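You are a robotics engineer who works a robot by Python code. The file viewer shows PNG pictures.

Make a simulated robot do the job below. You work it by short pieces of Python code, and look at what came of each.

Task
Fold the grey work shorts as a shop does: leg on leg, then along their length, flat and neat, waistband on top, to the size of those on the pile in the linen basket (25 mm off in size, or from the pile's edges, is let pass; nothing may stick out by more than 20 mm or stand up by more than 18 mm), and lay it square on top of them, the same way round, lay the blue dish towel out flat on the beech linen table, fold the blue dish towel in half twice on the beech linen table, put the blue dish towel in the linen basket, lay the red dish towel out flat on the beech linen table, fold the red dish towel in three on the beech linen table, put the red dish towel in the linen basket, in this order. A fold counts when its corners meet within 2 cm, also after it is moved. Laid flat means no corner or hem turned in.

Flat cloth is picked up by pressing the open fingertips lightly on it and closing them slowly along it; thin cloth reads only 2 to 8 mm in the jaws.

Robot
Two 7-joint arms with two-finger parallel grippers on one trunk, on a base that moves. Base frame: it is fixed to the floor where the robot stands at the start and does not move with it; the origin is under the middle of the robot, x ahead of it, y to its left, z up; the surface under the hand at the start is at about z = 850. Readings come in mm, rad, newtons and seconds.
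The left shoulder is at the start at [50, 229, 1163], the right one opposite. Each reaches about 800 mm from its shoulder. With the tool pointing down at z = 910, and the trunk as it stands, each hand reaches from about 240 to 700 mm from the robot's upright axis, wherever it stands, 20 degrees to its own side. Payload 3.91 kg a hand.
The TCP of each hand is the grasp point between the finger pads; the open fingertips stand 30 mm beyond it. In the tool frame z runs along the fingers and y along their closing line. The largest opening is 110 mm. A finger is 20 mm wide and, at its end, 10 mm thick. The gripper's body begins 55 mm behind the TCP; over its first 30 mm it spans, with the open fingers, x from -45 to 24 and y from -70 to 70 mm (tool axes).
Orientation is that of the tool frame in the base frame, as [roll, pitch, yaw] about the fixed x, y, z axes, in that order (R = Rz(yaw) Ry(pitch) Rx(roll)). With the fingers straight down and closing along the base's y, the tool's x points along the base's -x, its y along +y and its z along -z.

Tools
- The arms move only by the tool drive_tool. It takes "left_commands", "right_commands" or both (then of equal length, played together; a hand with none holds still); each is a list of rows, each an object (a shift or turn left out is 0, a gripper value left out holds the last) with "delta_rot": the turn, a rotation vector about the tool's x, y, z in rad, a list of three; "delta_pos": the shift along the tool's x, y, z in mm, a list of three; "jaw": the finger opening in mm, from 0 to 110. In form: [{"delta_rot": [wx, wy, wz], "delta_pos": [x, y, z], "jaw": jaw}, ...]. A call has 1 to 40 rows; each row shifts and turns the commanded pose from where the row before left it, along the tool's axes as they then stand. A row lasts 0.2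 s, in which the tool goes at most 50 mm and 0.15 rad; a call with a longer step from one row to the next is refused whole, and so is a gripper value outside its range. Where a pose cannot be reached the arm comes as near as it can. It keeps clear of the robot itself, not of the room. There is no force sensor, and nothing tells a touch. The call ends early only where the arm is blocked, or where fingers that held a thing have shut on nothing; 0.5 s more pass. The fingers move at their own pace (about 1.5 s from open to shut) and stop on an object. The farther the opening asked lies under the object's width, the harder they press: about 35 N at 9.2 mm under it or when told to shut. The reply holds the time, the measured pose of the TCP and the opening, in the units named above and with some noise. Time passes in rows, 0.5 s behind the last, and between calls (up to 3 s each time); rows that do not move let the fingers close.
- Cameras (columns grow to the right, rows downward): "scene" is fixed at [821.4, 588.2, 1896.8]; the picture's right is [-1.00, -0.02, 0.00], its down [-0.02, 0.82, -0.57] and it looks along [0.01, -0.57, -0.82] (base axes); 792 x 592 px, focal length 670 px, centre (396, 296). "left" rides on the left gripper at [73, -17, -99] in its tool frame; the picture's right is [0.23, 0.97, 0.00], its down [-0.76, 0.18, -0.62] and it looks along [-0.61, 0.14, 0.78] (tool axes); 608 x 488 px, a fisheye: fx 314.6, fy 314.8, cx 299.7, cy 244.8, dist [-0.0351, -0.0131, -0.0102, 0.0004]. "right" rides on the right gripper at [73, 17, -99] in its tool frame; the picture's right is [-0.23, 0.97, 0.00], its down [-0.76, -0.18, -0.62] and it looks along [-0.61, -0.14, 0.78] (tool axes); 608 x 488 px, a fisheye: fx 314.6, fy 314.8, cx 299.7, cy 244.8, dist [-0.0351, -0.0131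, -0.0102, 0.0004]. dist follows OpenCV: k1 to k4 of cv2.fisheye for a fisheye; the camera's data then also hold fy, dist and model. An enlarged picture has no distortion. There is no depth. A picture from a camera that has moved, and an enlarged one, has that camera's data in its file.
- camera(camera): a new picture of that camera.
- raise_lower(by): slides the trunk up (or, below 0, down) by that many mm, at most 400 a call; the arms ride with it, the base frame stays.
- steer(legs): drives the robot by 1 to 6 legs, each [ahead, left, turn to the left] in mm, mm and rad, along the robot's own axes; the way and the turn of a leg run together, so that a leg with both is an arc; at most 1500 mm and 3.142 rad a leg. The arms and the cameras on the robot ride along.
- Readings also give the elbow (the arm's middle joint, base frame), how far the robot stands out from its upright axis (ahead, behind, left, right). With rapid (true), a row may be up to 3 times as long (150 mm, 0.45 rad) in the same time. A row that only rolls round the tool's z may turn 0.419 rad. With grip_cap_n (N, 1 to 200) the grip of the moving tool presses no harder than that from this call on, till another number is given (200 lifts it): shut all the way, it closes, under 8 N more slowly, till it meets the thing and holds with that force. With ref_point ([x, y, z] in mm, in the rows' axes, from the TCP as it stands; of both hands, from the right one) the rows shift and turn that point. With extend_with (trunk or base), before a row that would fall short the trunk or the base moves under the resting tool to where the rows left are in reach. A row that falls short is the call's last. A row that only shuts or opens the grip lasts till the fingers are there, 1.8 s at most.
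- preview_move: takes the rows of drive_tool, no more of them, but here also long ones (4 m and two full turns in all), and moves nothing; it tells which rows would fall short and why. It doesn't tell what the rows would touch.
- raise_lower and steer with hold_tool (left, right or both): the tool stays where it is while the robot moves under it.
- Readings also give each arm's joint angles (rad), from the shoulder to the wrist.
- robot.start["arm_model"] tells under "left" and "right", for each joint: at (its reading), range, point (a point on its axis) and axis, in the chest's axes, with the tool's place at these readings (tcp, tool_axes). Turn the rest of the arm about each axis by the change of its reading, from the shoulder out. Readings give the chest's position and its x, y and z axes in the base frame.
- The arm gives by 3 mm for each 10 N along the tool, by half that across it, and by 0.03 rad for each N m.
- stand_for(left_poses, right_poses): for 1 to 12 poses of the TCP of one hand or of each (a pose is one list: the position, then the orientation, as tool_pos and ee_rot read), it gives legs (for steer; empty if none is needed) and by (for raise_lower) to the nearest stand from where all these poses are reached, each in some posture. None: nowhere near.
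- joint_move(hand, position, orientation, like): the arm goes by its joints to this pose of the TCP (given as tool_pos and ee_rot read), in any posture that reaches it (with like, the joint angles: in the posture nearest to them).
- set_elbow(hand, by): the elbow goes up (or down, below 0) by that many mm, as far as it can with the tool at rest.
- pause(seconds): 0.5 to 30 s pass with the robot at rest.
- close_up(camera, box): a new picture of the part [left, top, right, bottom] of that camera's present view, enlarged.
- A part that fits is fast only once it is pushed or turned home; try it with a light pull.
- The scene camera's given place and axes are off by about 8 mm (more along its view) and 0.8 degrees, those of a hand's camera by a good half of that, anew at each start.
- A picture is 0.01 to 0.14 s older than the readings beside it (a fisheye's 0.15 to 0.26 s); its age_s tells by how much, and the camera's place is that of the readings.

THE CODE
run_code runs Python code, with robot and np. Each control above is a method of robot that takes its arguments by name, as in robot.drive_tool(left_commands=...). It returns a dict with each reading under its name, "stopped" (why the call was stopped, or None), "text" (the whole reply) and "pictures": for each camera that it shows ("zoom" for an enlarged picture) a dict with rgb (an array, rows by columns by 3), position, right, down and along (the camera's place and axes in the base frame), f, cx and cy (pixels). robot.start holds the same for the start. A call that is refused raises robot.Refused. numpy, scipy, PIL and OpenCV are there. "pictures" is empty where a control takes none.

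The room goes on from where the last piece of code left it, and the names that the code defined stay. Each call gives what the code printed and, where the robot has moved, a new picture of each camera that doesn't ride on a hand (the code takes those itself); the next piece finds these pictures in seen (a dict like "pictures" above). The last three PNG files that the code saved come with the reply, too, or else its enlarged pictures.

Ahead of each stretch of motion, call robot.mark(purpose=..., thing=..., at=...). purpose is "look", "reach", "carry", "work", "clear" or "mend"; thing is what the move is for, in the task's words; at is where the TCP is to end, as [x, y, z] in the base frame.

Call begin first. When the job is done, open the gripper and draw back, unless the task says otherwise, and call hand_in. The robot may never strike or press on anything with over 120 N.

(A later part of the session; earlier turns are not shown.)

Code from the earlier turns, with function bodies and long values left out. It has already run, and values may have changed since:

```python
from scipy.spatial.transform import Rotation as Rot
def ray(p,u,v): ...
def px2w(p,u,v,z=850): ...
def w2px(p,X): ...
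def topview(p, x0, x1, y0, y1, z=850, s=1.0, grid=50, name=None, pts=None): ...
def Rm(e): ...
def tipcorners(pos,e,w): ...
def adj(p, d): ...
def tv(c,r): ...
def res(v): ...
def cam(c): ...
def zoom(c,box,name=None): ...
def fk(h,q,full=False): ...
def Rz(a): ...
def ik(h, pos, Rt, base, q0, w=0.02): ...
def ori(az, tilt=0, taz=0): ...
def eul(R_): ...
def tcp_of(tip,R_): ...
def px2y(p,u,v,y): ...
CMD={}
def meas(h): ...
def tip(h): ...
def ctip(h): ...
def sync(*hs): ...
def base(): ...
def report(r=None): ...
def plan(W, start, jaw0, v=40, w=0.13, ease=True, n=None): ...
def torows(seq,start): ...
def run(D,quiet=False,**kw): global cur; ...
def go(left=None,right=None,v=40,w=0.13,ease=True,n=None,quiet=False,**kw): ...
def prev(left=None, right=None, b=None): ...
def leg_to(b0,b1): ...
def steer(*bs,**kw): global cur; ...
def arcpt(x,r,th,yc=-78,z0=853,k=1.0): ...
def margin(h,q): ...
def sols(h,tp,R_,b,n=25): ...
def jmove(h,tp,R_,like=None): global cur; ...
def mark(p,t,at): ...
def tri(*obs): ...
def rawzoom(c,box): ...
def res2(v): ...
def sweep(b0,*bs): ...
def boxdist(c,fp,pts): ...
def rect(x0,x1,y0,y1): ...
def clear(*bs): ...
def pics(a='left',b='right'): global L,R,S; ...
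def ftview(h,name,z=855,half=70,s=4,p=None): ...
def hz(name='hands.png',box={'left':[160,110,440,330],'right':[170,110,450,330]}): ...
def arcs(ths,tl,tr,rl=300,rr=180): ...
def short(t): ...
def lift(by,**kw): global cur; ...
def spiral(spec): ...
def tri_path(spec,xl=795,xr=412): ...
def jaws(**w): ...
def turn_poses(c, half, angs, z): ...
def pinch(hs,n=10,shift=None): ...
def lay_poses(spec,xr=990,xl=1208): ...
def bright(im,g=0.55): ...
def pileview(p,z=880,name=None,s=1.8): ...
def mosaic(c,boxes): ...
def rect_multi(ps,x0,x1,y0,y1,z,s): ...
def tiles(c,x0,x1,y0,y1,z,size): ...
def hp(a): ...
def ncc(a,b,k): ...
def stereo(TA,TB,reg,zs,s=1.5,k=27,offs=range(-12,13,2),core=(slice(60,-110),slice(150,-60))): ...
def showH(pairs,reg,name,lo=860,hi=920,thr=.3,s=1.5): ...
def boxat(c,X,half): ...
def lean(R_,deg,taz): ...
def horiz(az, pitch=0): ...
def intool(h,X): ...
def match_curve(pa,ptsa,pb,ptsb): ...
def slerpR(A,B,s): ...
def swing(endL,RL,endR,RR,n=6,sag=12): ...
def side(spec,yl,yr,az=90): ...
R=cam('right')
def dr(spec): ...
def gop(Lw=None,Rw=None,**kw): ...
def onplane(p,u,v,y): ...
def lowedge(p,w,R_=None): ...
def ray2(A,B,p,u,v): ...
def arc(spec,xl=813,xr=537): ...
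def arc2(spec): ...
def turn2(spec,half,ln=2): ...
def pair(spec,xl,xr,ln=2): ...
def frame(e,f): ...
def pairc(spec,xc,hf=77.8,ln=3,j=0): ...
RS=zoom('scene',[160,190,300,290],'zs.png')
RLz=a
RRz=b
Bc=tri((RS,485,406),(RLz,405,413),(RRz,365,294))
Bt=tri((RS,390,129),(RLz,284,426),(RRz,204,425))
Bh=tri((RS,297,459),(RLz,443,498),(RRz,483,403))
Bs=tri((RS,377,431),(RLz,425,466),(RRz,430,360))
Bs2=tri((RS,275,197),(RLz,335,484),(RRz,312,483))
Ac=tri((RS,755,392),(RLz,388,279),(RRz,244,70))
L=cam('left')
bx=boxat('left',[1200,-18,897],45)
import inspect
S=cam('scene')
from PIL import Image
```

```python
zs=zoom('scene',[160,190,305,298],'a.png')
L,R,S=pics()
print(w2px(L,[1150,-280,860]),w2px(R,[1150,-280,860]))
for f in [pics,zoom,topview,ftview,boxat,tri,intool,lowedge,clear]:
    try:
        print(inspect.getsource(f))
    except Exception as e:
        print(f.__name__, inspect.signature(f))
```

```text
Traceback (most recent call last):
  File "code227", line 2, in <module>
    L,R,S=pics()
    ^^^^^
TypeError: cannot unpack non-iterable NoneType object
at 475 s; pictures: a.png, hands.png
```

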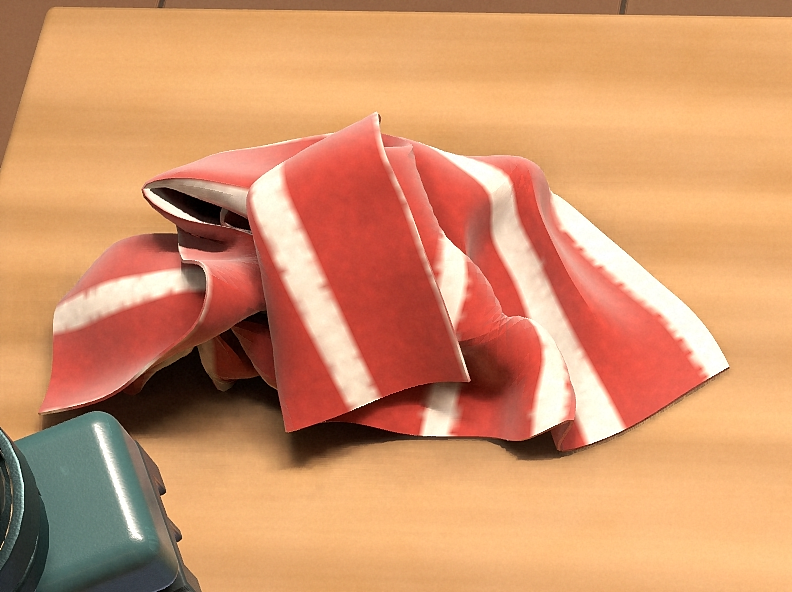

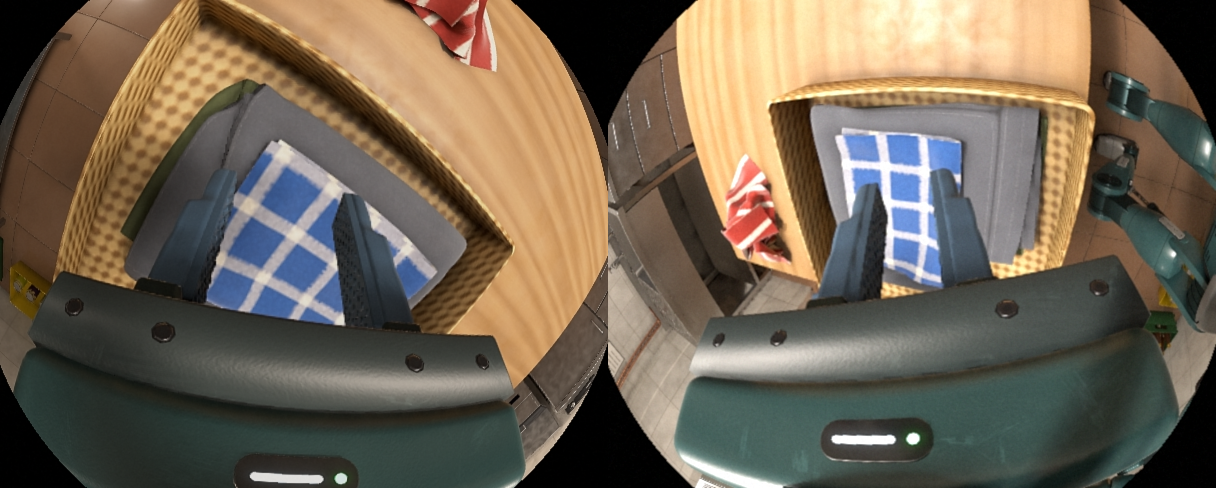

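```python
print(clear((880,400,-90.4)))
for nm,(u,v) in dict(A=(730,370),e1=(625,430),e2=(590,445),l1=(555,195),l2=(660,285),r1=(560,450)).items(): print(nm,px2w(zs,u,v,852).round(0))
RA=lean(ori(86),3,-90)
print(short(prev([([1085,-249,900],RA,48),([1085,-249,850],RA,48)],None,b=[880,400,-90.4])))
topview(zs,1020,1300,-400,-180,z=855,s=3,grid=20,name='a.png');
```

```text
[84, 21, 157]
A [1039. -247.  852.]
e1 [1075. -219.  852.]
e2 [1086. -212.  852.]
l1 [1115. -331.  852.]
l2 [1070. -287.  852.]
r1 [1097. -209.  852.]
every row is in reach
at 475 s; pictures: scene, a.png
```

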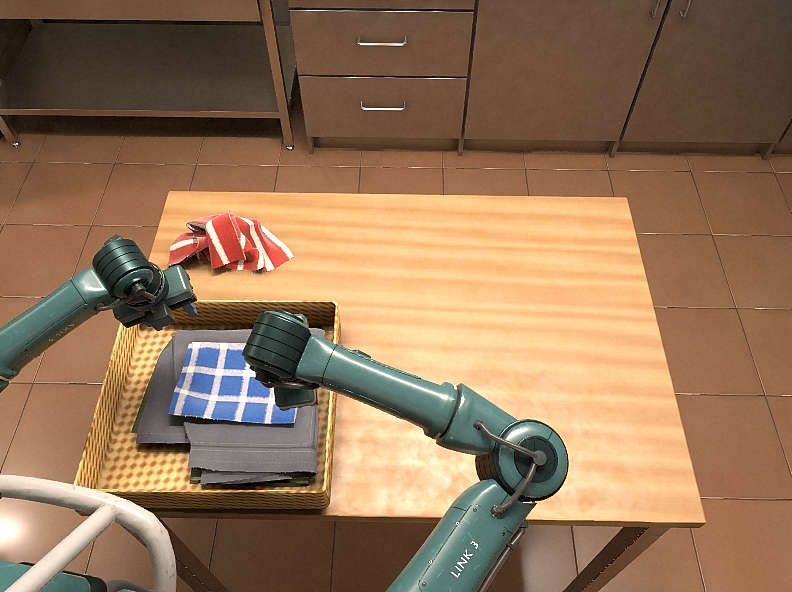

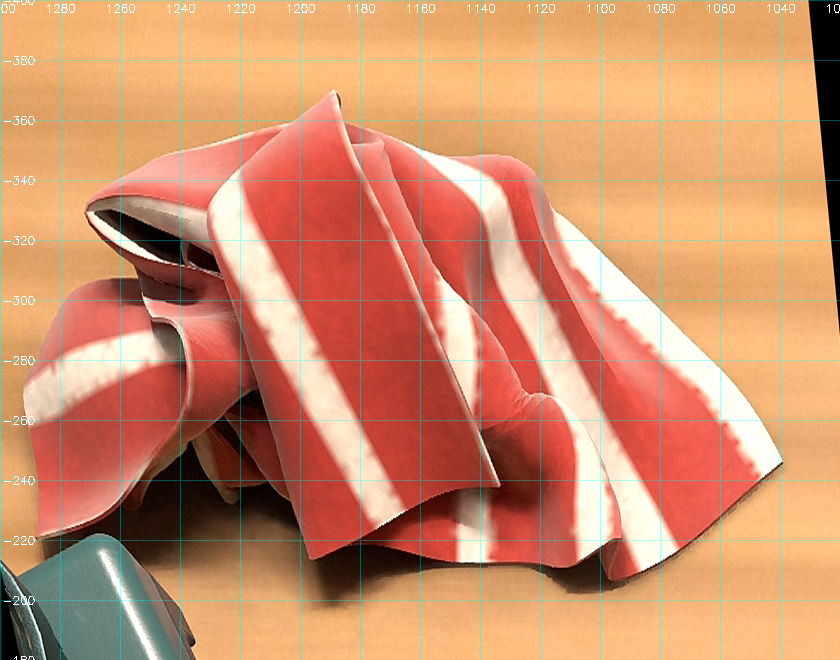

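```python
mark('reach','red dish towel',[1080,-251,880])
steer((880,402,-90.4))
RA=lean(ori(83),3,-90)
ok=gop([([1040,-235,975],slerpR(CMD['left'][1],RA,.7),48),([1078,-251,915],RA,48)],None)
pics()
ftview('left','a.png',z=854,half=80,s=4,p=L);
```

```text
left tip [ 973.3 -208.2  999.3] err [0. 0. 0.] rot 0.0 w 47.4 q [1.475, 0.339, -1.248, 1.285, -1.967, 1.651, 1.321]
right tip [ 737.8  -59.6 1078.8] err [0. 0. 0.] rot 0.0 w 23.2 q [1.681, 0.702, -1.281, 1.995, -1.682, 1.765, 2.639]
base [ 881.8  395.5  -90.5 1163. ] t 477.3 stopped None
[640.0, 300.0, 380.0, 480.0]
left tip [1079.  -250.3  915.3] err [1.  0.7 0.3] rot 0.2 w 47.4 q [1.431, 0.3, -1.307, 0.726, -1.845, 1.566, 0.286]
right tip [ 738.6  -58.5 1079.3] err [0.9 1.1 0.5] rot 0.2 w 23.2 q [1.681, 0.702, -1.281, 1.995, -1.684, 1.765, 2.641]
base [ 882.7  396.7  -90.5 1162.8] t 479.1 stopped None
at 479 s; pictures: scene, hands.png, a.png
```

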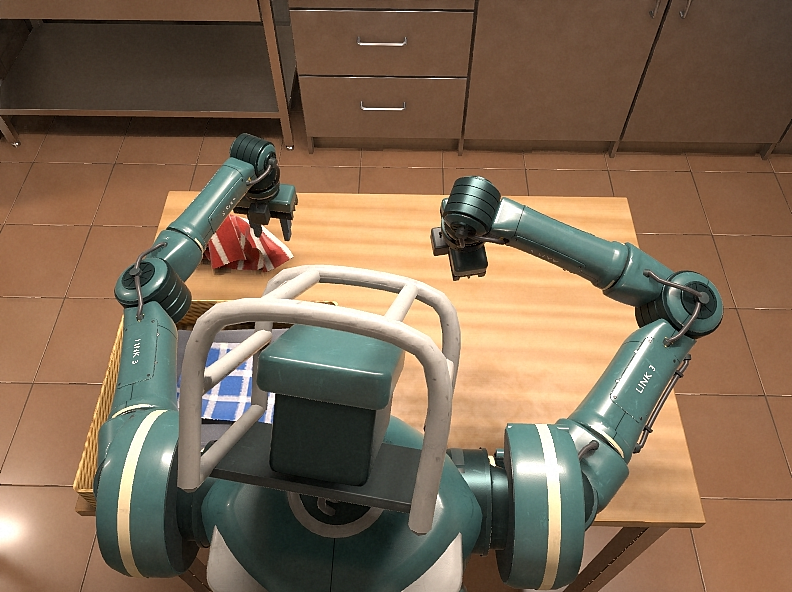

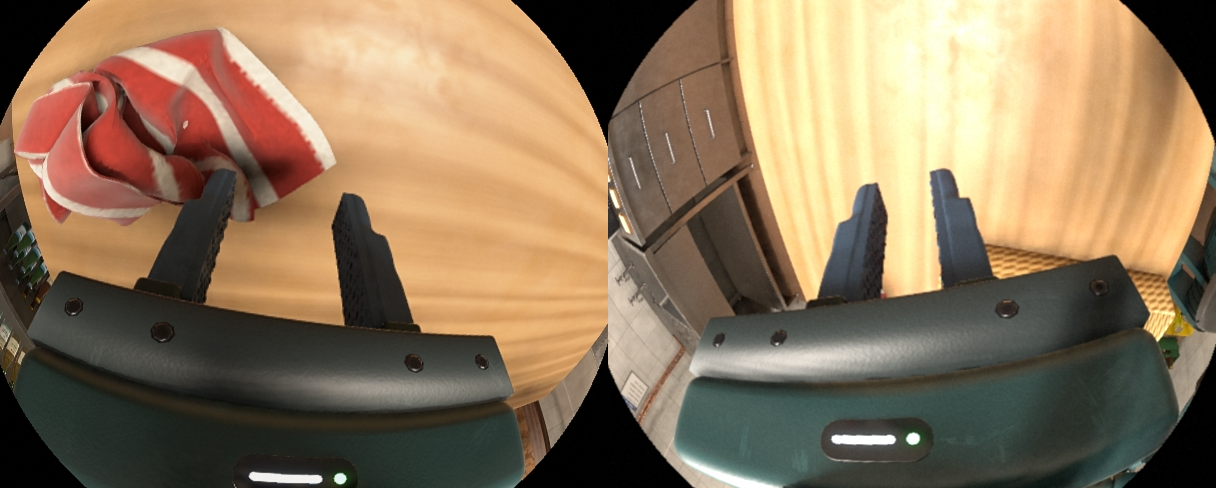

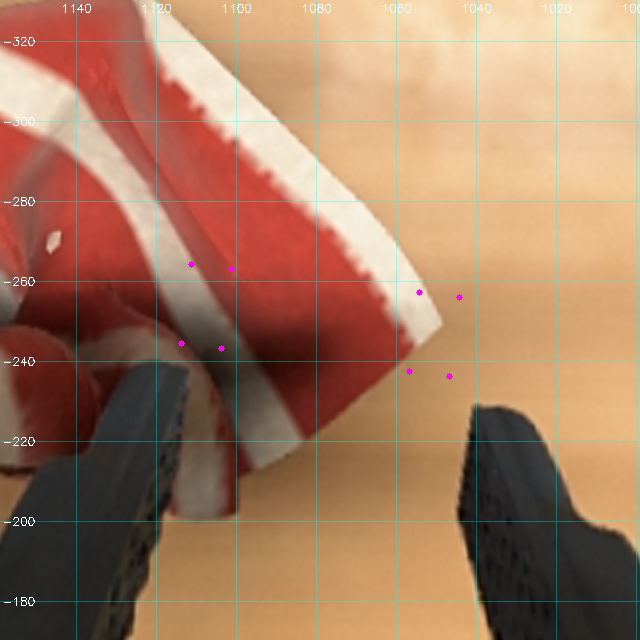

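```python
RA=lean(ori(74),2,-90)
mark('reach','red dish towel',[1088,-260,880])
ok=gop([([1087,-259,875],RA,48),([1088,-260,850],RA,48)],None,v=25)
L=cam('left'); ftview('left','a.png',z=854,half=80,s=4,p=L)
if ok: pinch(['left'])
pics()
```

```text
left tip [1088.4 -258.9  854.9] err [0.4 1.1 4.9] rot 0.4 w 47.1 q [1.368, 0.199, -1.33, 0.471, -1.845, 1.445, -0.009]
right tip [ 738.4  -57.7 1080. ] err [0.7 1.9 1.2] rot 0.2 w 23.2 q [1.681, 0.702, -1.281, 1.995, -1.684, 1.765, 2.641]
base [ 882.6  397.6  -90.5 1163.3] t 480.3 stopped None
left tip [1087.8 -259.3  854.9] err [-0.2  0.7  4.9] rot 0.4 w 2.5 q [1.372, 0.187, -1.33, 0.447, -1.841, 1.445, -0.024]
right tip [ 738.2  -57.8 1079.7] err [0.5 1.8 0.9] rot 0.2 w 23.2 q [1.681, 0.702, -1.281, 1.995, -1.684, 1.765, 2.641]
base [ 882.5  397.4  -90.5 1163.1] t 485.0 stopped None
at 485 s; pictures: scene, a.png, hands.png
```

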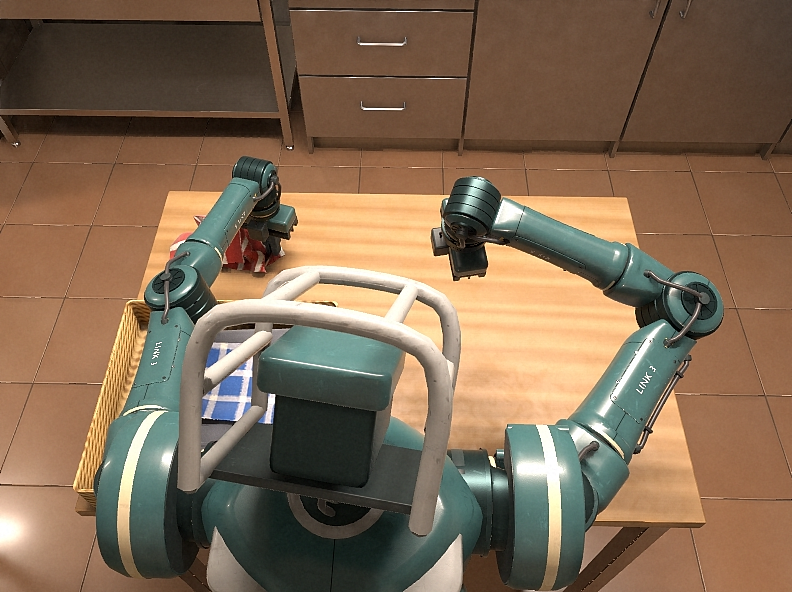

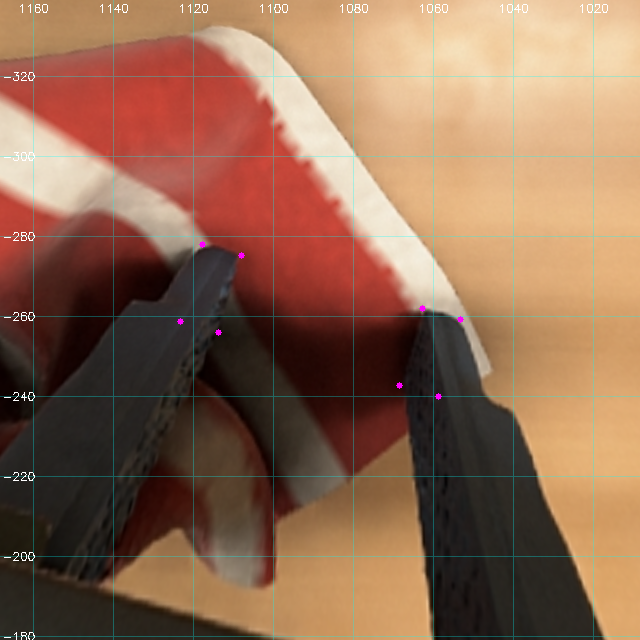

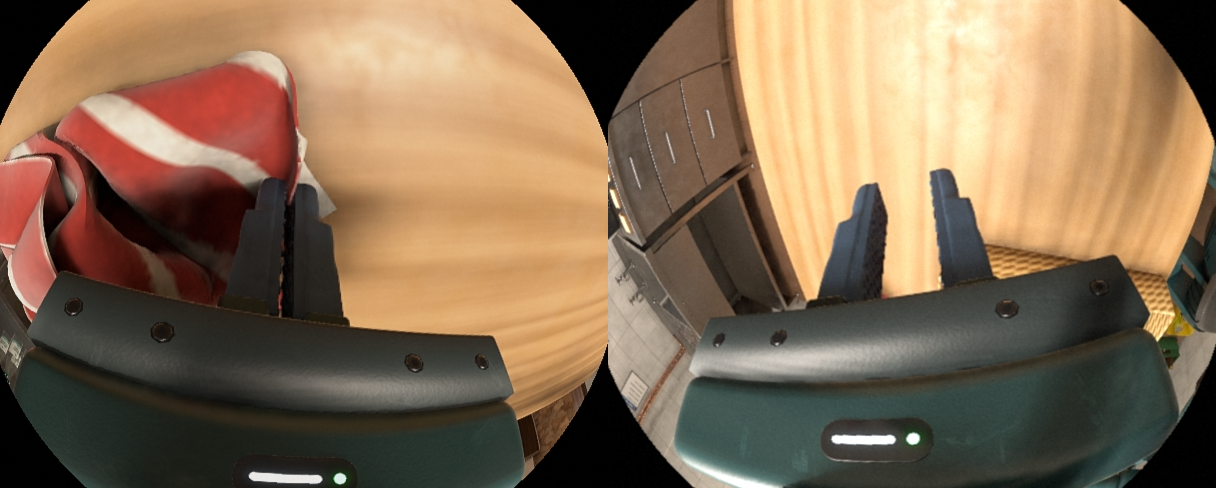

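```python
for az,tl in ((170,25),(160,25),(170,35),(150,30)):
    Lw=[([1080,-255,900],lean(ori(78),3,-90),0),([1020,-225,1060],lean(ori(110),12,-90),0),([950,-195,1230],lean(ori((az+110)/2+10),tl*.8,-90),0),([915,-180,1340],lean(ori(az),tl,-90),0)]
    print(az,tl,short(prev(Lw,None)))
print(clear((670,560,-90.4)))
```

```text
170 25 every row is in reach
160 25 every row is in reach
170 35 every row is in reach
150 30 every row is in reach
[121, 21, 199]
at 485 s; pictures: scene
```

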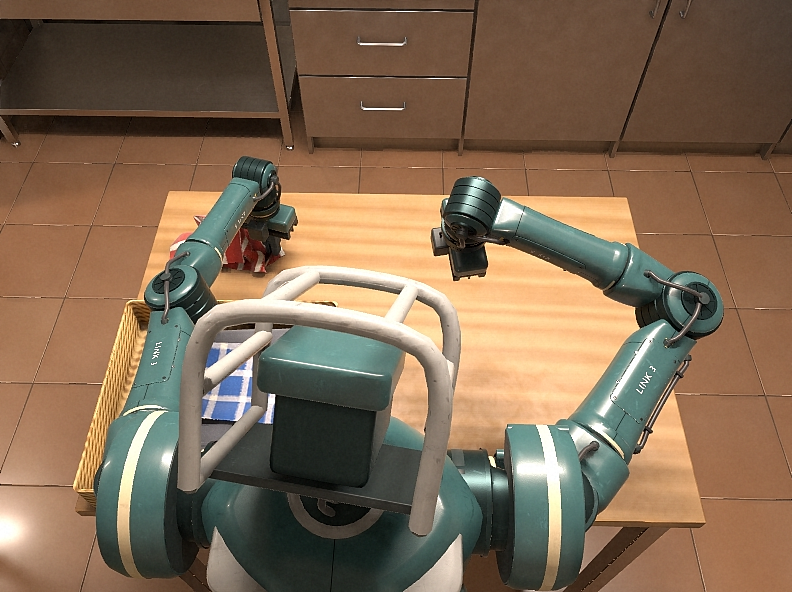

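```python
Lw=[([1080,-255,900],lean(ori(78),3,-90),0),([1020,-228,1060],lean(ori(110),12,-90),0),([950,-200,1230],lean(ori(148),20,-90),0),([915,-185,1350],lean(ori(165),25,-90),0)]
R0=CMD['right'][1]; p0=ctip('right')
for az,pt in ((-30,15),(-45,15),(-20,20)):
    R1=horiz(az,pt); p1=np.array([740,-100,1110.])
    Rw=[(p0+(p1-p0)*s,slerpR(R0,R1,s),24) for s in (.1,.45,.8,1)]
    print(az,pt,short(prev(Lw,Rw)), np.degrees(Rot.from_matrix(R1@R0.T).magnitude()))
```

```text
-30 15 left hand would fall short: row 4 (row 4: the arm is stretched; short by 3.0 mm and 0.0 rad 136.3104580232813
-45 15 left hand would fall short: row 4 (row 4: the arm is stretched; short by 3.0 mm and 0.0 rad 124.91967998431414
-20 20 left hand would fall short: row 4 (row 4: the arm is stretched; short by 3.0 mm and 0.0 rad 144.0209397079578
at 485 s; pictures: scene
```

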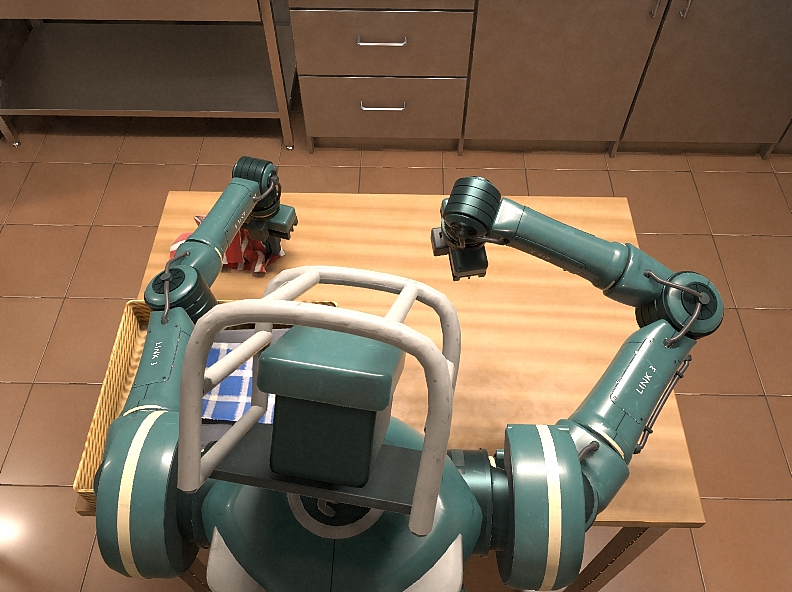

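```python
Lw=[([1080,-255,900],lean(ori(78),3,-90),0),([1020,-226,1060],lean(ori(110),12,-90),0),([950,-192,1230],lean(ori(148),20,-90),0),([915,-170,1345],lean(ori(165),25,-90),0)]
R1=horiz(-30,15); p1=np.array([740,-95,1110.])
Rw=[(p0+(p1-p0)*s,slerpR(R0,R1,s),24) for s in (.1,.45,.8,1)]
mark('carry','red dish towel',[915,-170,1372])
ok=gop(Lw,Rw,v=38)
pics()
```

```text
left tip [ 916.6 -168.7 1345.7] err [1.6 1.3 0.7] rot 0.2 w 2.3 q [2.231, -0.079, -1.281, 0.517, -1.696, 1.899, 1.923]
right tip [ 740.8  -93.5 1111. ] err [0.8 1.5 1. ] rot 0.3 w 23.2 q [1.368, 1.265, -1.323, 2.053, -0.916, 0.436, -0.712]
base [ 883.1  396.8  -90.5 1163.1] t 489.5 stopped None
at 490 s; pictures: scene, hands.png
```

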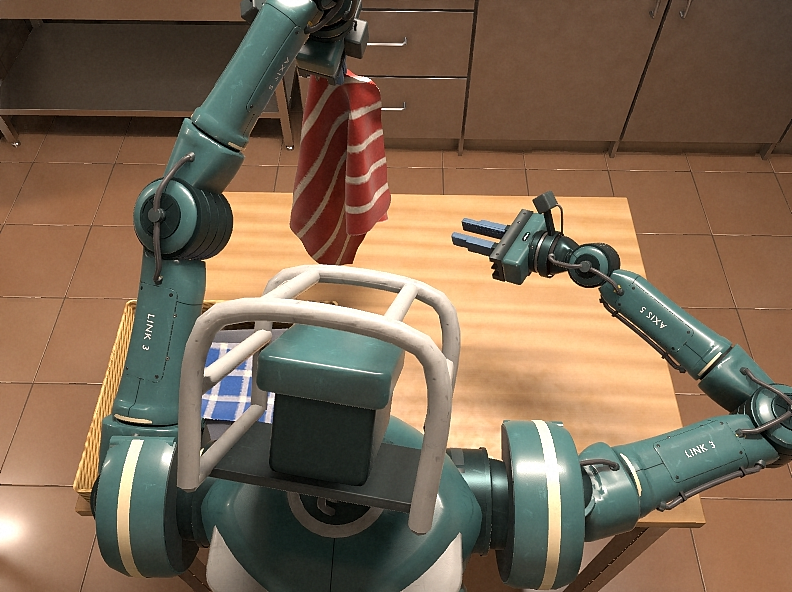

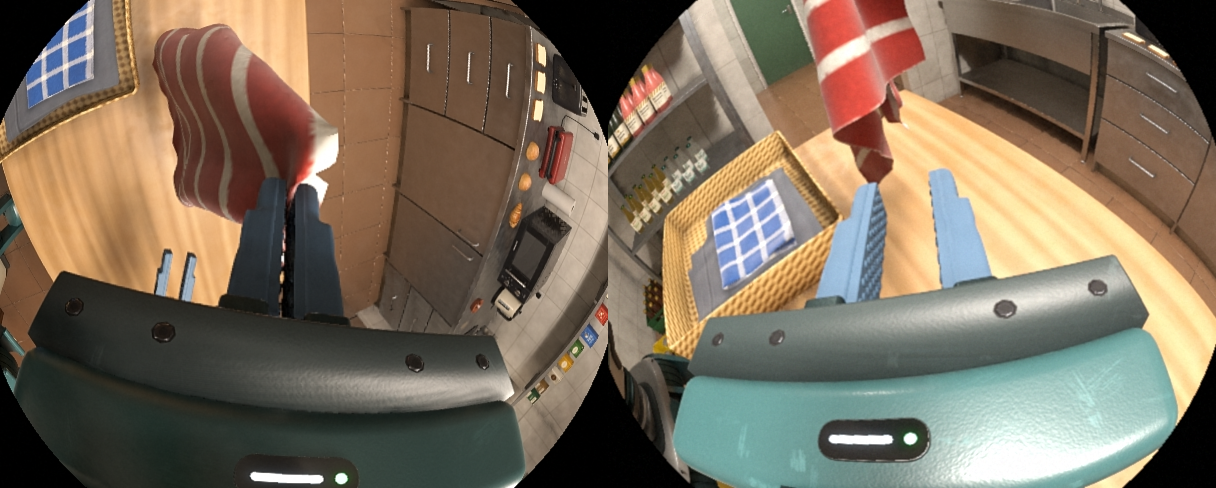

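```python
zs=zoom('scene',[230,50,470,280],'a.png')
zr=zoom('right',[170,0,370,190],'b.png')
```

```text
at 494 s; pictures: a.png, b.png
```

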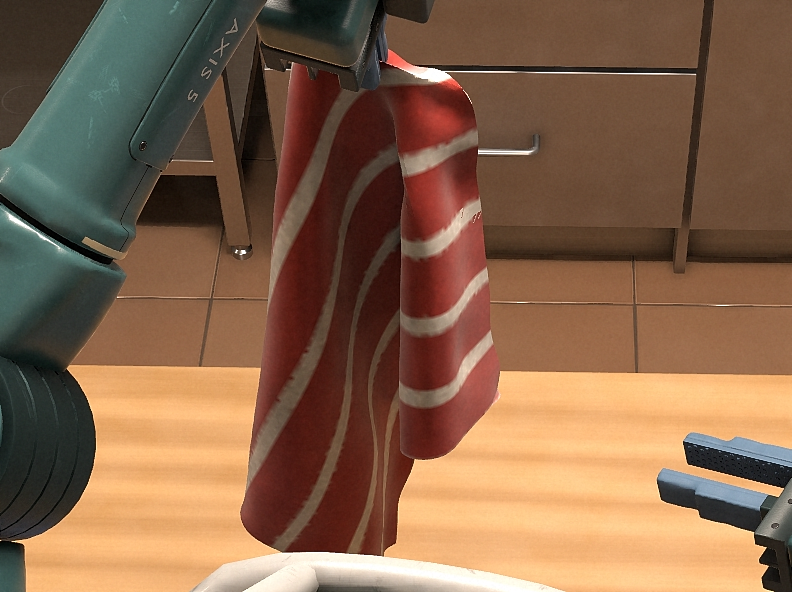

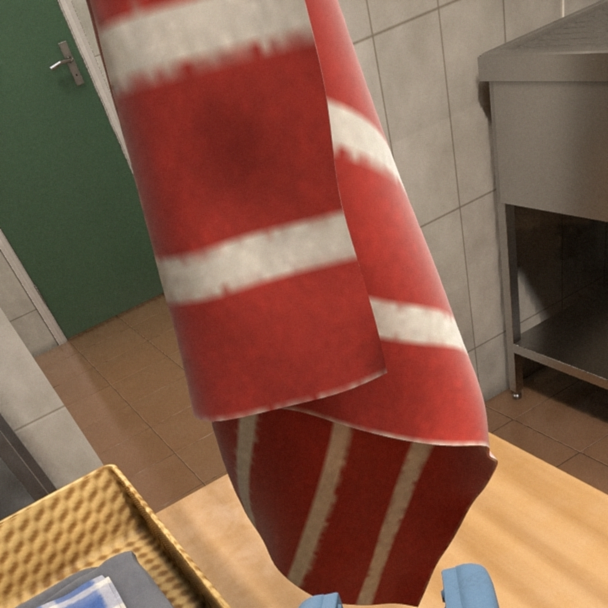

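```python
pics()
zs=zoom('scene',[320,120,440,240],'a.png')
zr=zoom('right',[200,0,350,170],'b.png')
```

```text
at 496 s; pictures: hands.png, a.png, b.png
```

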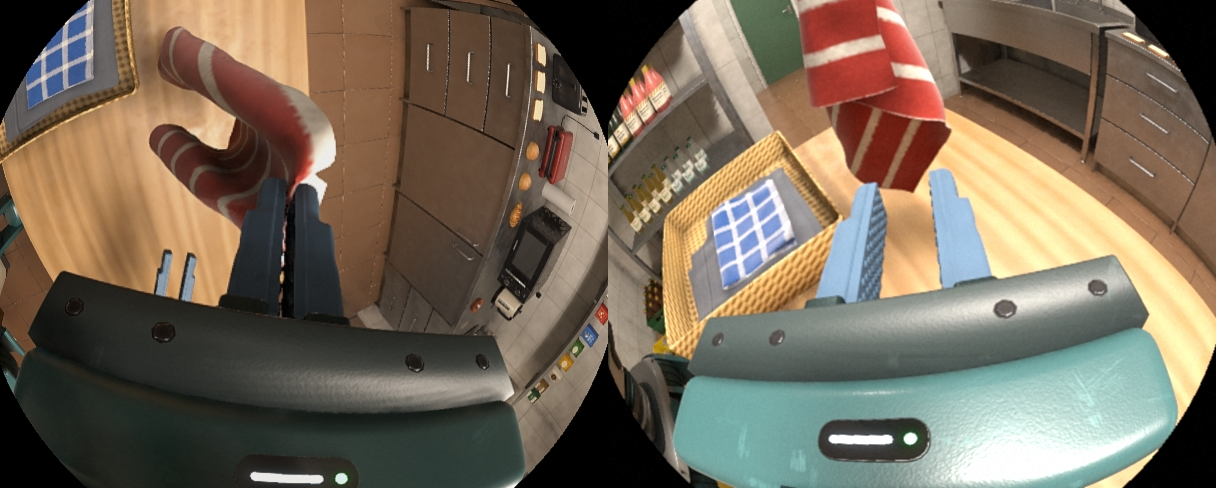

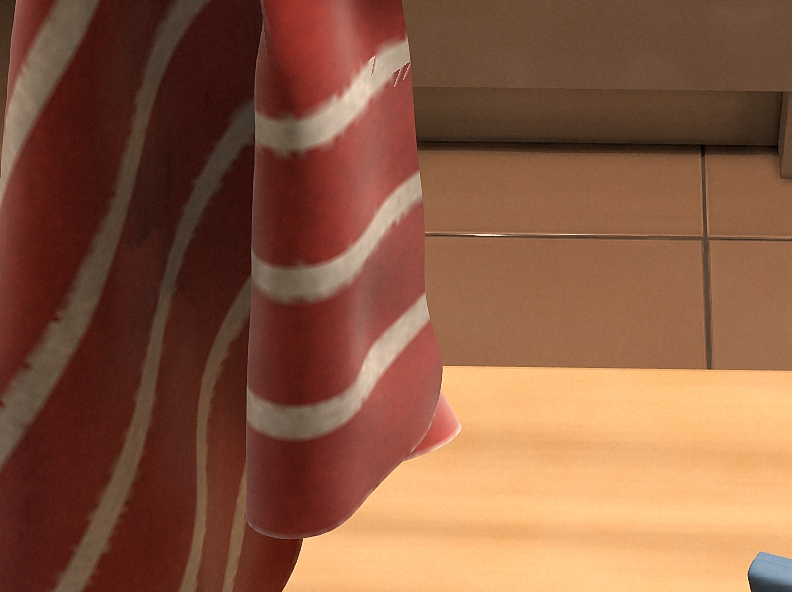

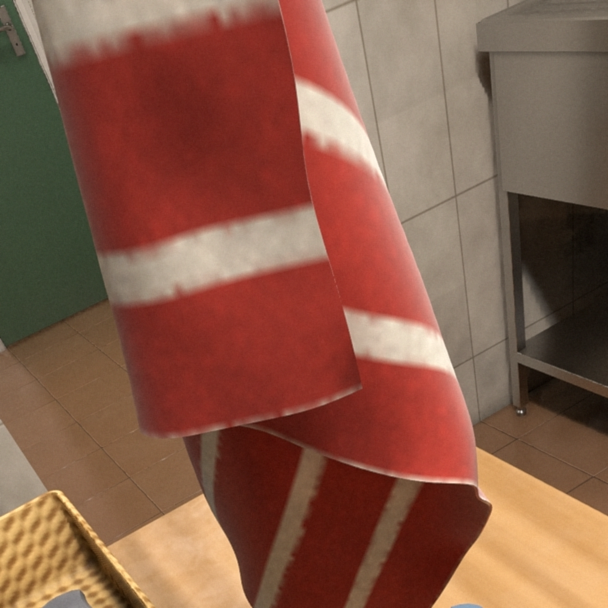

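```python
print('stripe end lo',tri((zs,430,318),(zr,327,257)))
print('stripe end hi',tri((zs,426,292),(zr,312,204)))
print('corner',tri((zs,441,385),(zr,362,388)))
# epipolar lines
def epi(pa,u,v,pb,ds):
    d=ray(pa,u,v);o=np.array(pa['position'])
    for t in ds:
        X=o+d*t; print(t,X.round(0),w2px(pb,X).round(0))
epi(zr,362,388,zs,range(240,340,15)); print()
epi(zr,260,422,zs,range(240,340,15)); print()
epi(zr,145,432,zs,range(240,340,15)); print()
epi(zr,490,505,zs,range(280,400,15))
```

```text
stripe end lo (array([ 846.8, -154.4, 1148.7]), array([3.5, 3.5]))
stripe end hi (array([ 848. , -154.4, 1160.3]), array([3.5, 3.5]))
corner (array([ 843.2, -154.8, 1115.9]), array([4.9, 4.9]))
240 [ 838. -149. 1115.] [457. 416.]
255 [ 850. -155. 1109.] [420. 415.]
270 [ 862. -160. 1103.] [383. 414.]
285 [ 875. -166. 1097.] [347. 414.]
300 [ 887. -172. 1091.] [311. 413.]
315 [ 900. -178. 1085.] [276. 412.]
330 [ 912. -184. 1078.] [242. 411.]

240 [ 849. -119. 1115.] [419. 485.]
255 [ 862. -123. 1109.] [379. 488.]
270 [ 876. -127. 1103.] [339. 491.]
285 [ 889. -131. 1097.] [300. 493.]
300 [ 902. -135. 1091.] [262. 496.]
315 [ 915. -139. 1084.] [224. 499.]
330 [ 928. -143. 1078.] [187. 502.]

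240 [ 860.  -88. 1123.] [382. 541.]
255 [ 874.  -90. 1118.] [339. 547.]
270 [ 888.  -92. 1112.] [296. 553.]
285 [ 901.  -94. 1106.] [254. 559.]
300 [ 915.  -96. 1101.] [213. 565.]
315 [ 929.  -99. 1095.] [171. 571.]
330 [ 942. -101. 1089.] [131. 577.]

280 [ 832. -186. 1058.] [476. 452.]
295 [ 843. -193. 1050.] [446. 453.]
310 [ 853. -200. 1041.] [418. 454.]
325 [ 863. -207. 1033.] [389. 455.]
340 [ 874. -214. 1025.] [362. 455.]
355 [ 884. -221. 1016.] [335. 456.]
370 [ 894. -228. 1008.] [308. 457.]
385 [ 904. -235. 1000.] [282. 458.]
at 496 s; pictures: none, as the robot has not moved
```

```python
C0=np.array([844,-154,1115.]); H0=np.array([915,-170,1345.])
for H1 in ([915,-150,1345],[930,-110,1345]):
  H1=np.array(H1,float)
  for da in (-30,-45,-60,-75):
    C1=H1+Rz(da)@(C0-H0); az=55+da
    f=np.array([np.cos(np.radians(az)),np.sin(np.radians(az)),0])
    g=C1+[0,0,16]+f*25
    Lw=[(H1,lean(ori(165+da),22,-90),0)]*2
    Rw=[(g-f*90,horiz(az,5),24),(g,horiz(az,5),24)]
    print(H1,da,az,g.round(0),short(prev(Lw,Rw)))
```

```text
[ 915. -150. 1345.] -30 25 [ 884.  -90. 1131.] every row is in reach
[ 915. -150. 1345.] -45 10 [ 901.  -84. 1131.] every row is in reach
[ 915. -150. 1345.] -60 -5 [ 918.  -83. 1131.] every row is in reach
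[ 915. -150. 1345.] -75 -20 [ 936.  -86. 1131.] every row is in reach
[ 930. -110. 1345.] -30 25 [ 899.  -50. 1131.] every row is in reach
[ 930. -110. 1345.] -45 10 [ 916.  -44. 1131.] every row is in reach
[ 930. -110. 1345.] -60 -5 [ 933.  -43. 1131.] every row is in reach
[ 930. -110. 1345.] -75 -20 [ 951.  -46. 1131.] every row is in reach
at 496 s; pictures: scene
```

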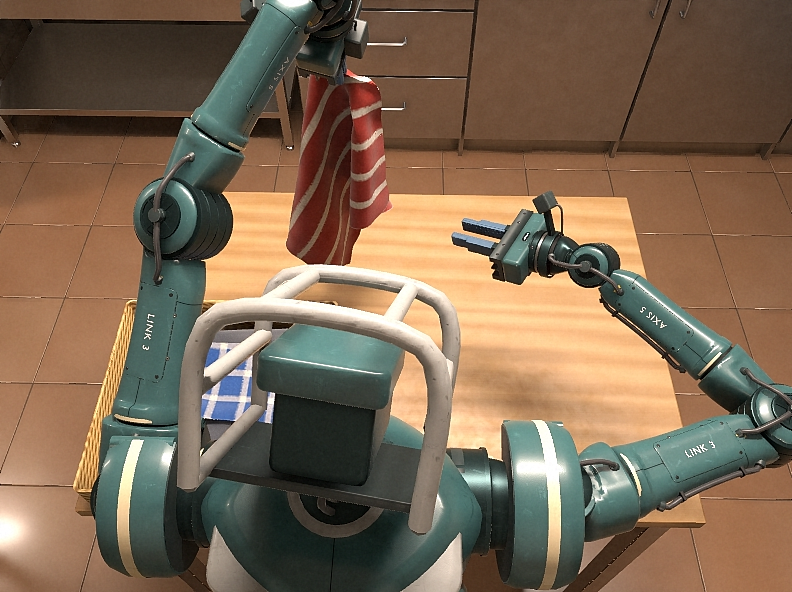

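```python
b0=base().copy()
mark('carry','red dish towel',[715,10,1372])
steer((668,548,-90.4))
d=np.r_[(base()-b0)[:2],0]; print(d)
H1=np.array([930,-135,1345.])+d; da=-45; az=10
C1=H1+Rz(da)@(C0-H0); f=np.array([np.cos(np.radians(az)),np.sin(np.radians(az)),0])
mark('reach','red dish towel',C1+[0,0,16]-f*5)
gop([(H1,lean(ori(165+da),24,-90),0)],[(C1+[0,0,16]-f*85,horiz(az,5),24)],w=0.09)
pics()
```

```text
left tip [ 699.   -17.8 1345.6] err [0. 0. 0.] rot 0.0 w 2.3 q [2.231, -0.079, -1.281, 0.518, -1.696, 1.899, 1.923]
right tip [ 523.8   57.7 1110.8] err [0. 0. 0.] rot 0.0 w 23.2 q [1.37, 1.264, -1.325, 2.053, -0.92, 0.435, -0.709]
base [ 667.2  547.6  -90.7 1163.3] t 498.9 stopped None
[580.0, 300.0, 300.0, 580.0]
[-215.9  150.8    0. ]
left tip [ 714.1   16.6 1345.1] err [0.  0.8 0.1] rot 0.2 w 2.5 q [2.286, 0.091, -1.429, 0.829, -1.468, 1.895, 1.311]
right tip [ 591.2   62.8 1131.4] err [-0.3  0.3  0.4] rot 0.1 w 23.2 q [1.229, 0.778, -1.086, 1.461, -0.45, 1.194, -1.312]
base [ 666.8  548.2  -90.7 1164. ] t 501.9 stopped None
at 503 s; pictures: scene, hands.png
```

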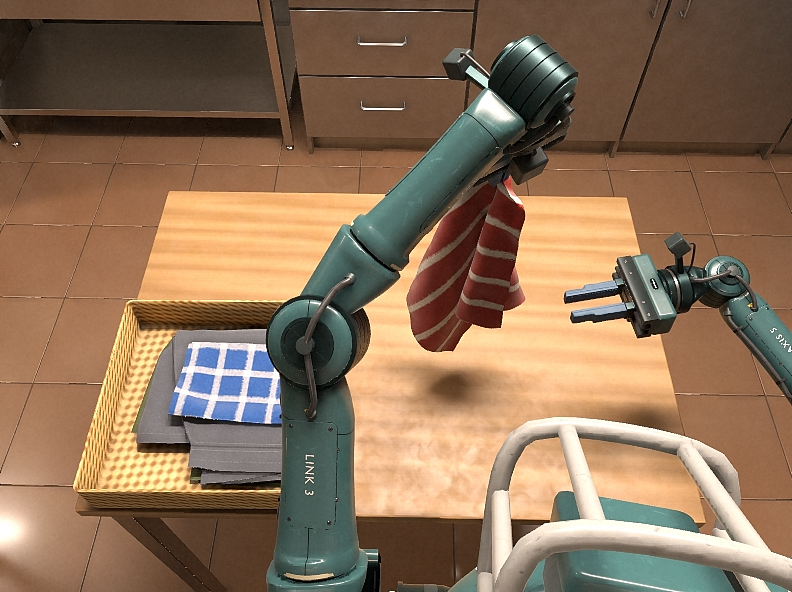

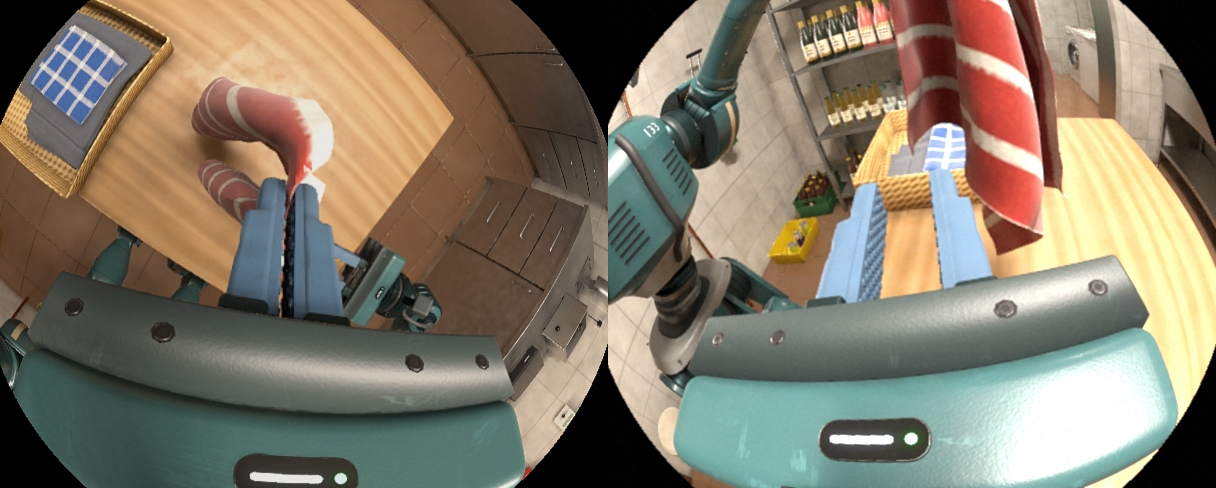

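```python
pics()
zs=zoom('scene',[430,240,570,345],'a.png')
zr=zoom('right',[240,0,420,180],'b.png')
```

```text
at 504 s; pictures: hands.png, a.png, b.png
```

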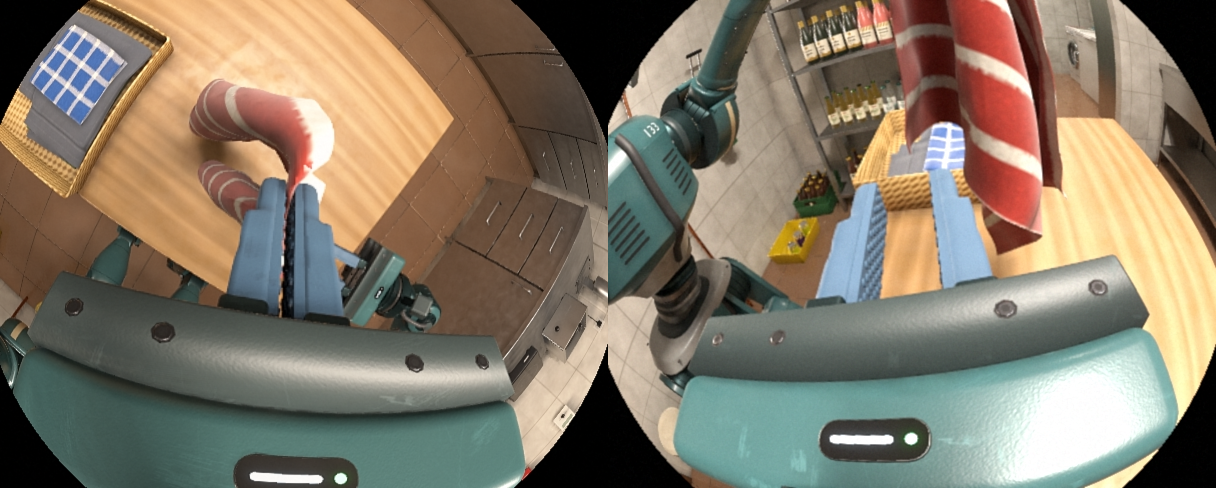

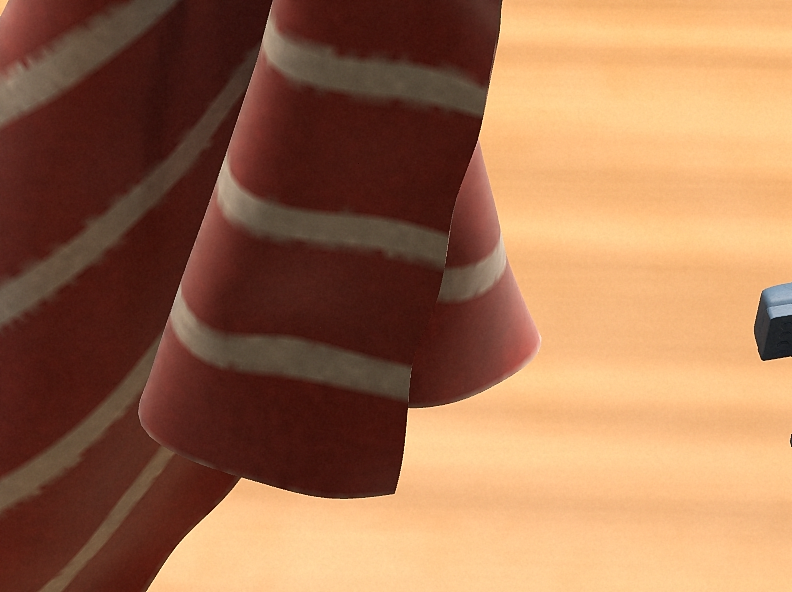

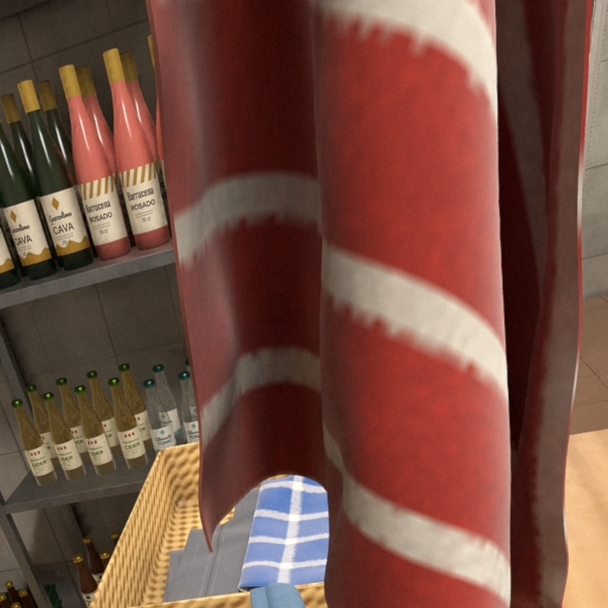

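```python
Cn,_=tri((zs,395,493),(zr,211,553)); print('corner',Cn,_,intool('right',Cn))
s1,e=tri((zs,408,401),(zr,201,445)); print('s lo',s1,e,intool('right',s1))
s2,e=tri((zs,411,367),(zr,199,410)); print('s hi',s2,e,intool('right',s2))
s3,e=tri((zs,443,270),(zr,183,268)); print('s2 lo',s3,e,intool('right',s3))
for u,v in ((340,498),(280,488),(200,463),(145,430)): print(u,v,px2w(zs,u,v,Cn[2]).round(0),w2px(zr,px2w(zs,u,v,Cn[2])).round(0))
print(tip('right'))
# right ray for corner, in tool frame
o=np.array(zr['position']);d=ray(zr,211,553)
for t in (200,210,220,230,240): print(t,intool('right',o+d*t),w2px(zs,o+d*t).round(0))
```

```text
corner [ 680.8   79.1 1105.6] [2.2 2.2] [-17.7  -0.4  93. ]
s lo [ 682.3   75.1 1141.7] [1.6 1.6] [18.3  3.8 90.6]
s hi [ 682.6   72.9 1152.2] [2.2 2.2] [28.8  6.  89.6]
s2 lo [ 679.7   68.9 1187.6] [1.5 1.5] [63.7  9.5 82.9]
340 498 [ 695.   78. 1106.] [223. 528.]
280 488 [ 710.   76. 1106.] [235. 508.]
200 463 [ 730.   68. 1106.] [259. 483.]
145 430 [ 744.   59. 1106.] [285. 465.]
[ 591.226   62.815 1131.369]
200 [-3.6  0.8 55.2] [549. 439.]
210 [-7.3  0.  64.4] [513. 457.]
220 [-11.1  -0.7  73.6] [476. 474.]
230 [-14.8  -1.5  82.9] [440. 491.]
240 [-18.6  -2.3  92.1] [404. 509.]
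at 504 s; pictures: none, as the robot has not moved
```

```python
mark('reach','red dish towel',[676,77,1121])
ok=gop(None,[([655,76.5,1122],horiz(2,2),24),([706,77,1120],horiz(0,0),24)],v=25)
Rp=cam('right'); Image.fromarray(Rp['rgb']).save('a.png')
zs=zoom('scene',[430,240,570,345],'b.png')
```

```text
left tip [ 713.9   16.6 1345.2] err [-0.2  0.8  0.2] rot 0.3 w 2.5 q [2.288, 0.086, -1.428, 0.819, -1.468, 1.899, 1.306]
right tip [ 705.8   78.2 1120. ] err [-0.2  1.2 -0. ] rot 0.2 w 23.2 q [1.169, 0.667, -1.164, 1.719, -0.545, 0.649, -1.26]
base [ 666.8  548.1  -90.7 1162.5] t 505.4 stopped None
at 505 s; pictures: scene, a.png, b.png
```

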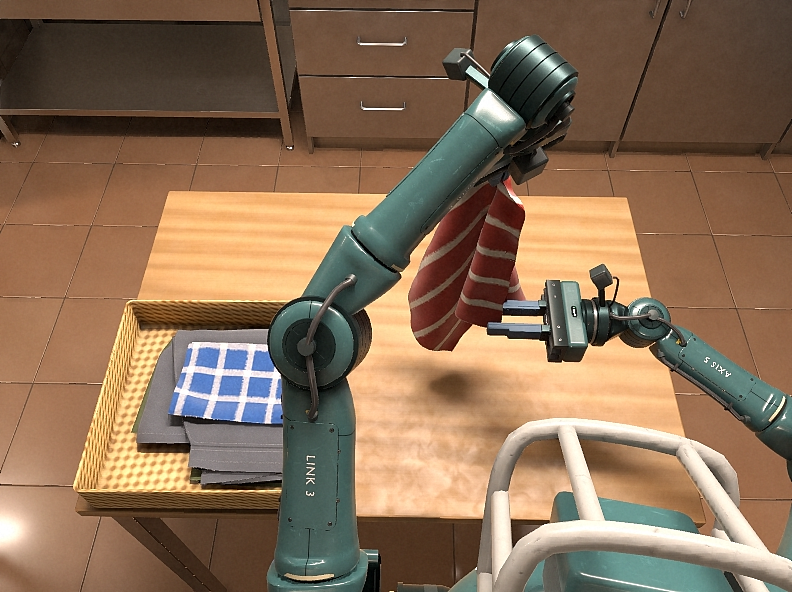

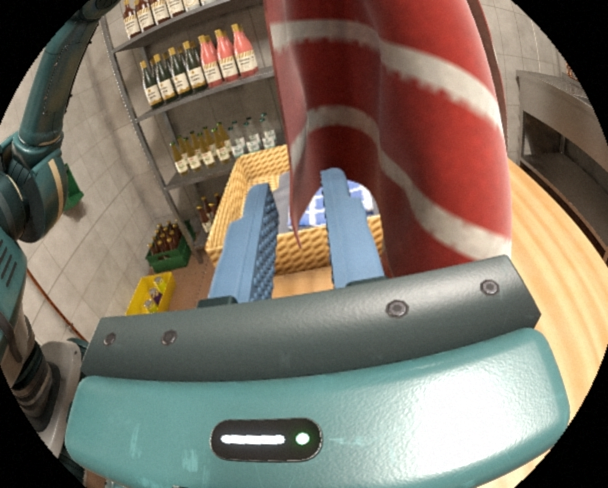

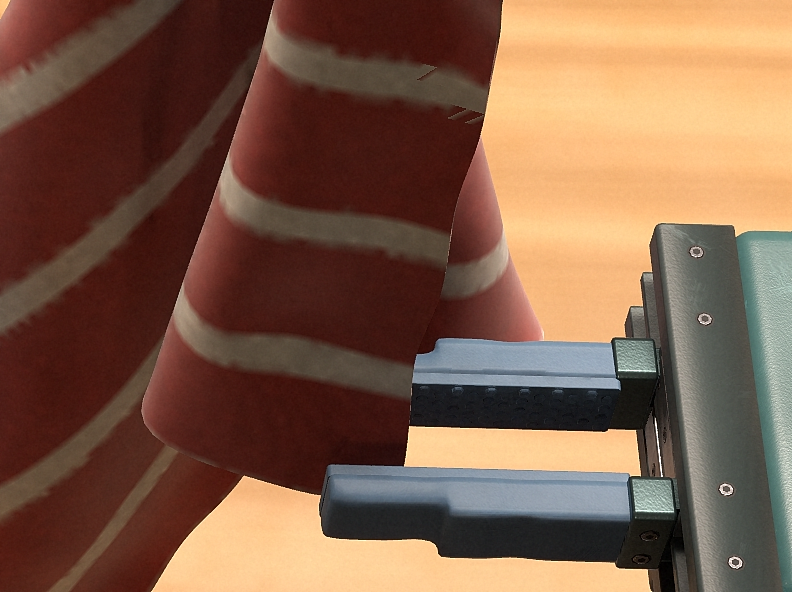

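```python
mark('work','red dish towel',[676,77,1121])
jaws(right=0); report()
def RLf(s,t):
    # s=0 hanging (lean inward), s=1 on table (diagonal)
    a=lean(lean(ori(178),24,180),t,-90); b=lean(ori(141),t,231)
    return slerpR(a,b,s)
def RRf(t): return lean(lean(ori(180),3,180),t,-90)
xl,xr=779,543
def layp(y0,y1,tl0,tl1,tr1):
    Lw=[];Rw=[]
    for s,zz in ((0,1250),(.12,1205),(.3,1130),(.5,1045),(.7,965),(.88,900),(1,874)):
        y=y0+(y1-y0)*s
        Lw.append(([xl,y-26*s**2,zz-22*(1-s**2)],RLf(s,tl0+(tl1-tl0)*s),0)); Rw.append(([xr,y,zz],RRf(tl0+(tr1-tl0)*s),0))
    return Lw,Rw
for y0,y1,tl0,tl1,tr1 in ((-230,160,42,35,25),(-230,140,42,40,30),(-200,170,40,30,20),(-250,130,45,40,30)):
    Lw0,Rw0=swing([xl,y0+130,1278],RLf(0,30),[xr,y0+130,1300],RRf(30))
    Lw,Rw=layp(y0,y1,tl0,tl1,tr1)
    print(y0,y1,short(prev(Lw0+Lw,Rw0+Rw)))
```

```text
left tip [ 714.1   16.5 1345.1] err [0.  0.7 0.1] rot 0.3 w 2.5 q [2.288, 0.086, -1.428, 0.819, -1.468, 1.899, 1.306]
right tip [ 705.8   78.1 1120. ] err [-0.2  1.1 -0. ] rot 0.1 w 1.8 q [1.169, 0.668, -1.164, 1.719, -0.545, 0.649, -1.26]
base [ 666.9  548.1  -90.7 1162.5] t 506.1 stopped None
-230 160 left hand would fall short: row 7 (row 7: the arm is stretched; short by 35.0 mm and 0.052 rad | right hand would fall short: row 7, 8 (row 7: joint 4 at its end (1 is at the shoulder); short by 95.0 mm and 0.14 rad
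-230 140 left hand would fall short: row 7 (row 7: the arm is stretched; short by 35.0 mm and 0.052 rad | right hand would fall short: row 7, 8 (row 7: joint 4 at its end (1 is at the shoulder); short by 95.0 mm and 0.14 rad
-200 170 right hand would fall short: row 7 (row 7: the arm is stretched; short by 32.0 mm and 0.035 rad
-250 130 left hand would fall short: row 7 (row 7: the arm is stretched; short by 65.0 mm and 0.122 rad | right hand would fall short: row 6, 7, 8 (row 6: the arm is stretched; short by 7.0 mm and 0.035 rad
at 507 s; pictures: scene
```

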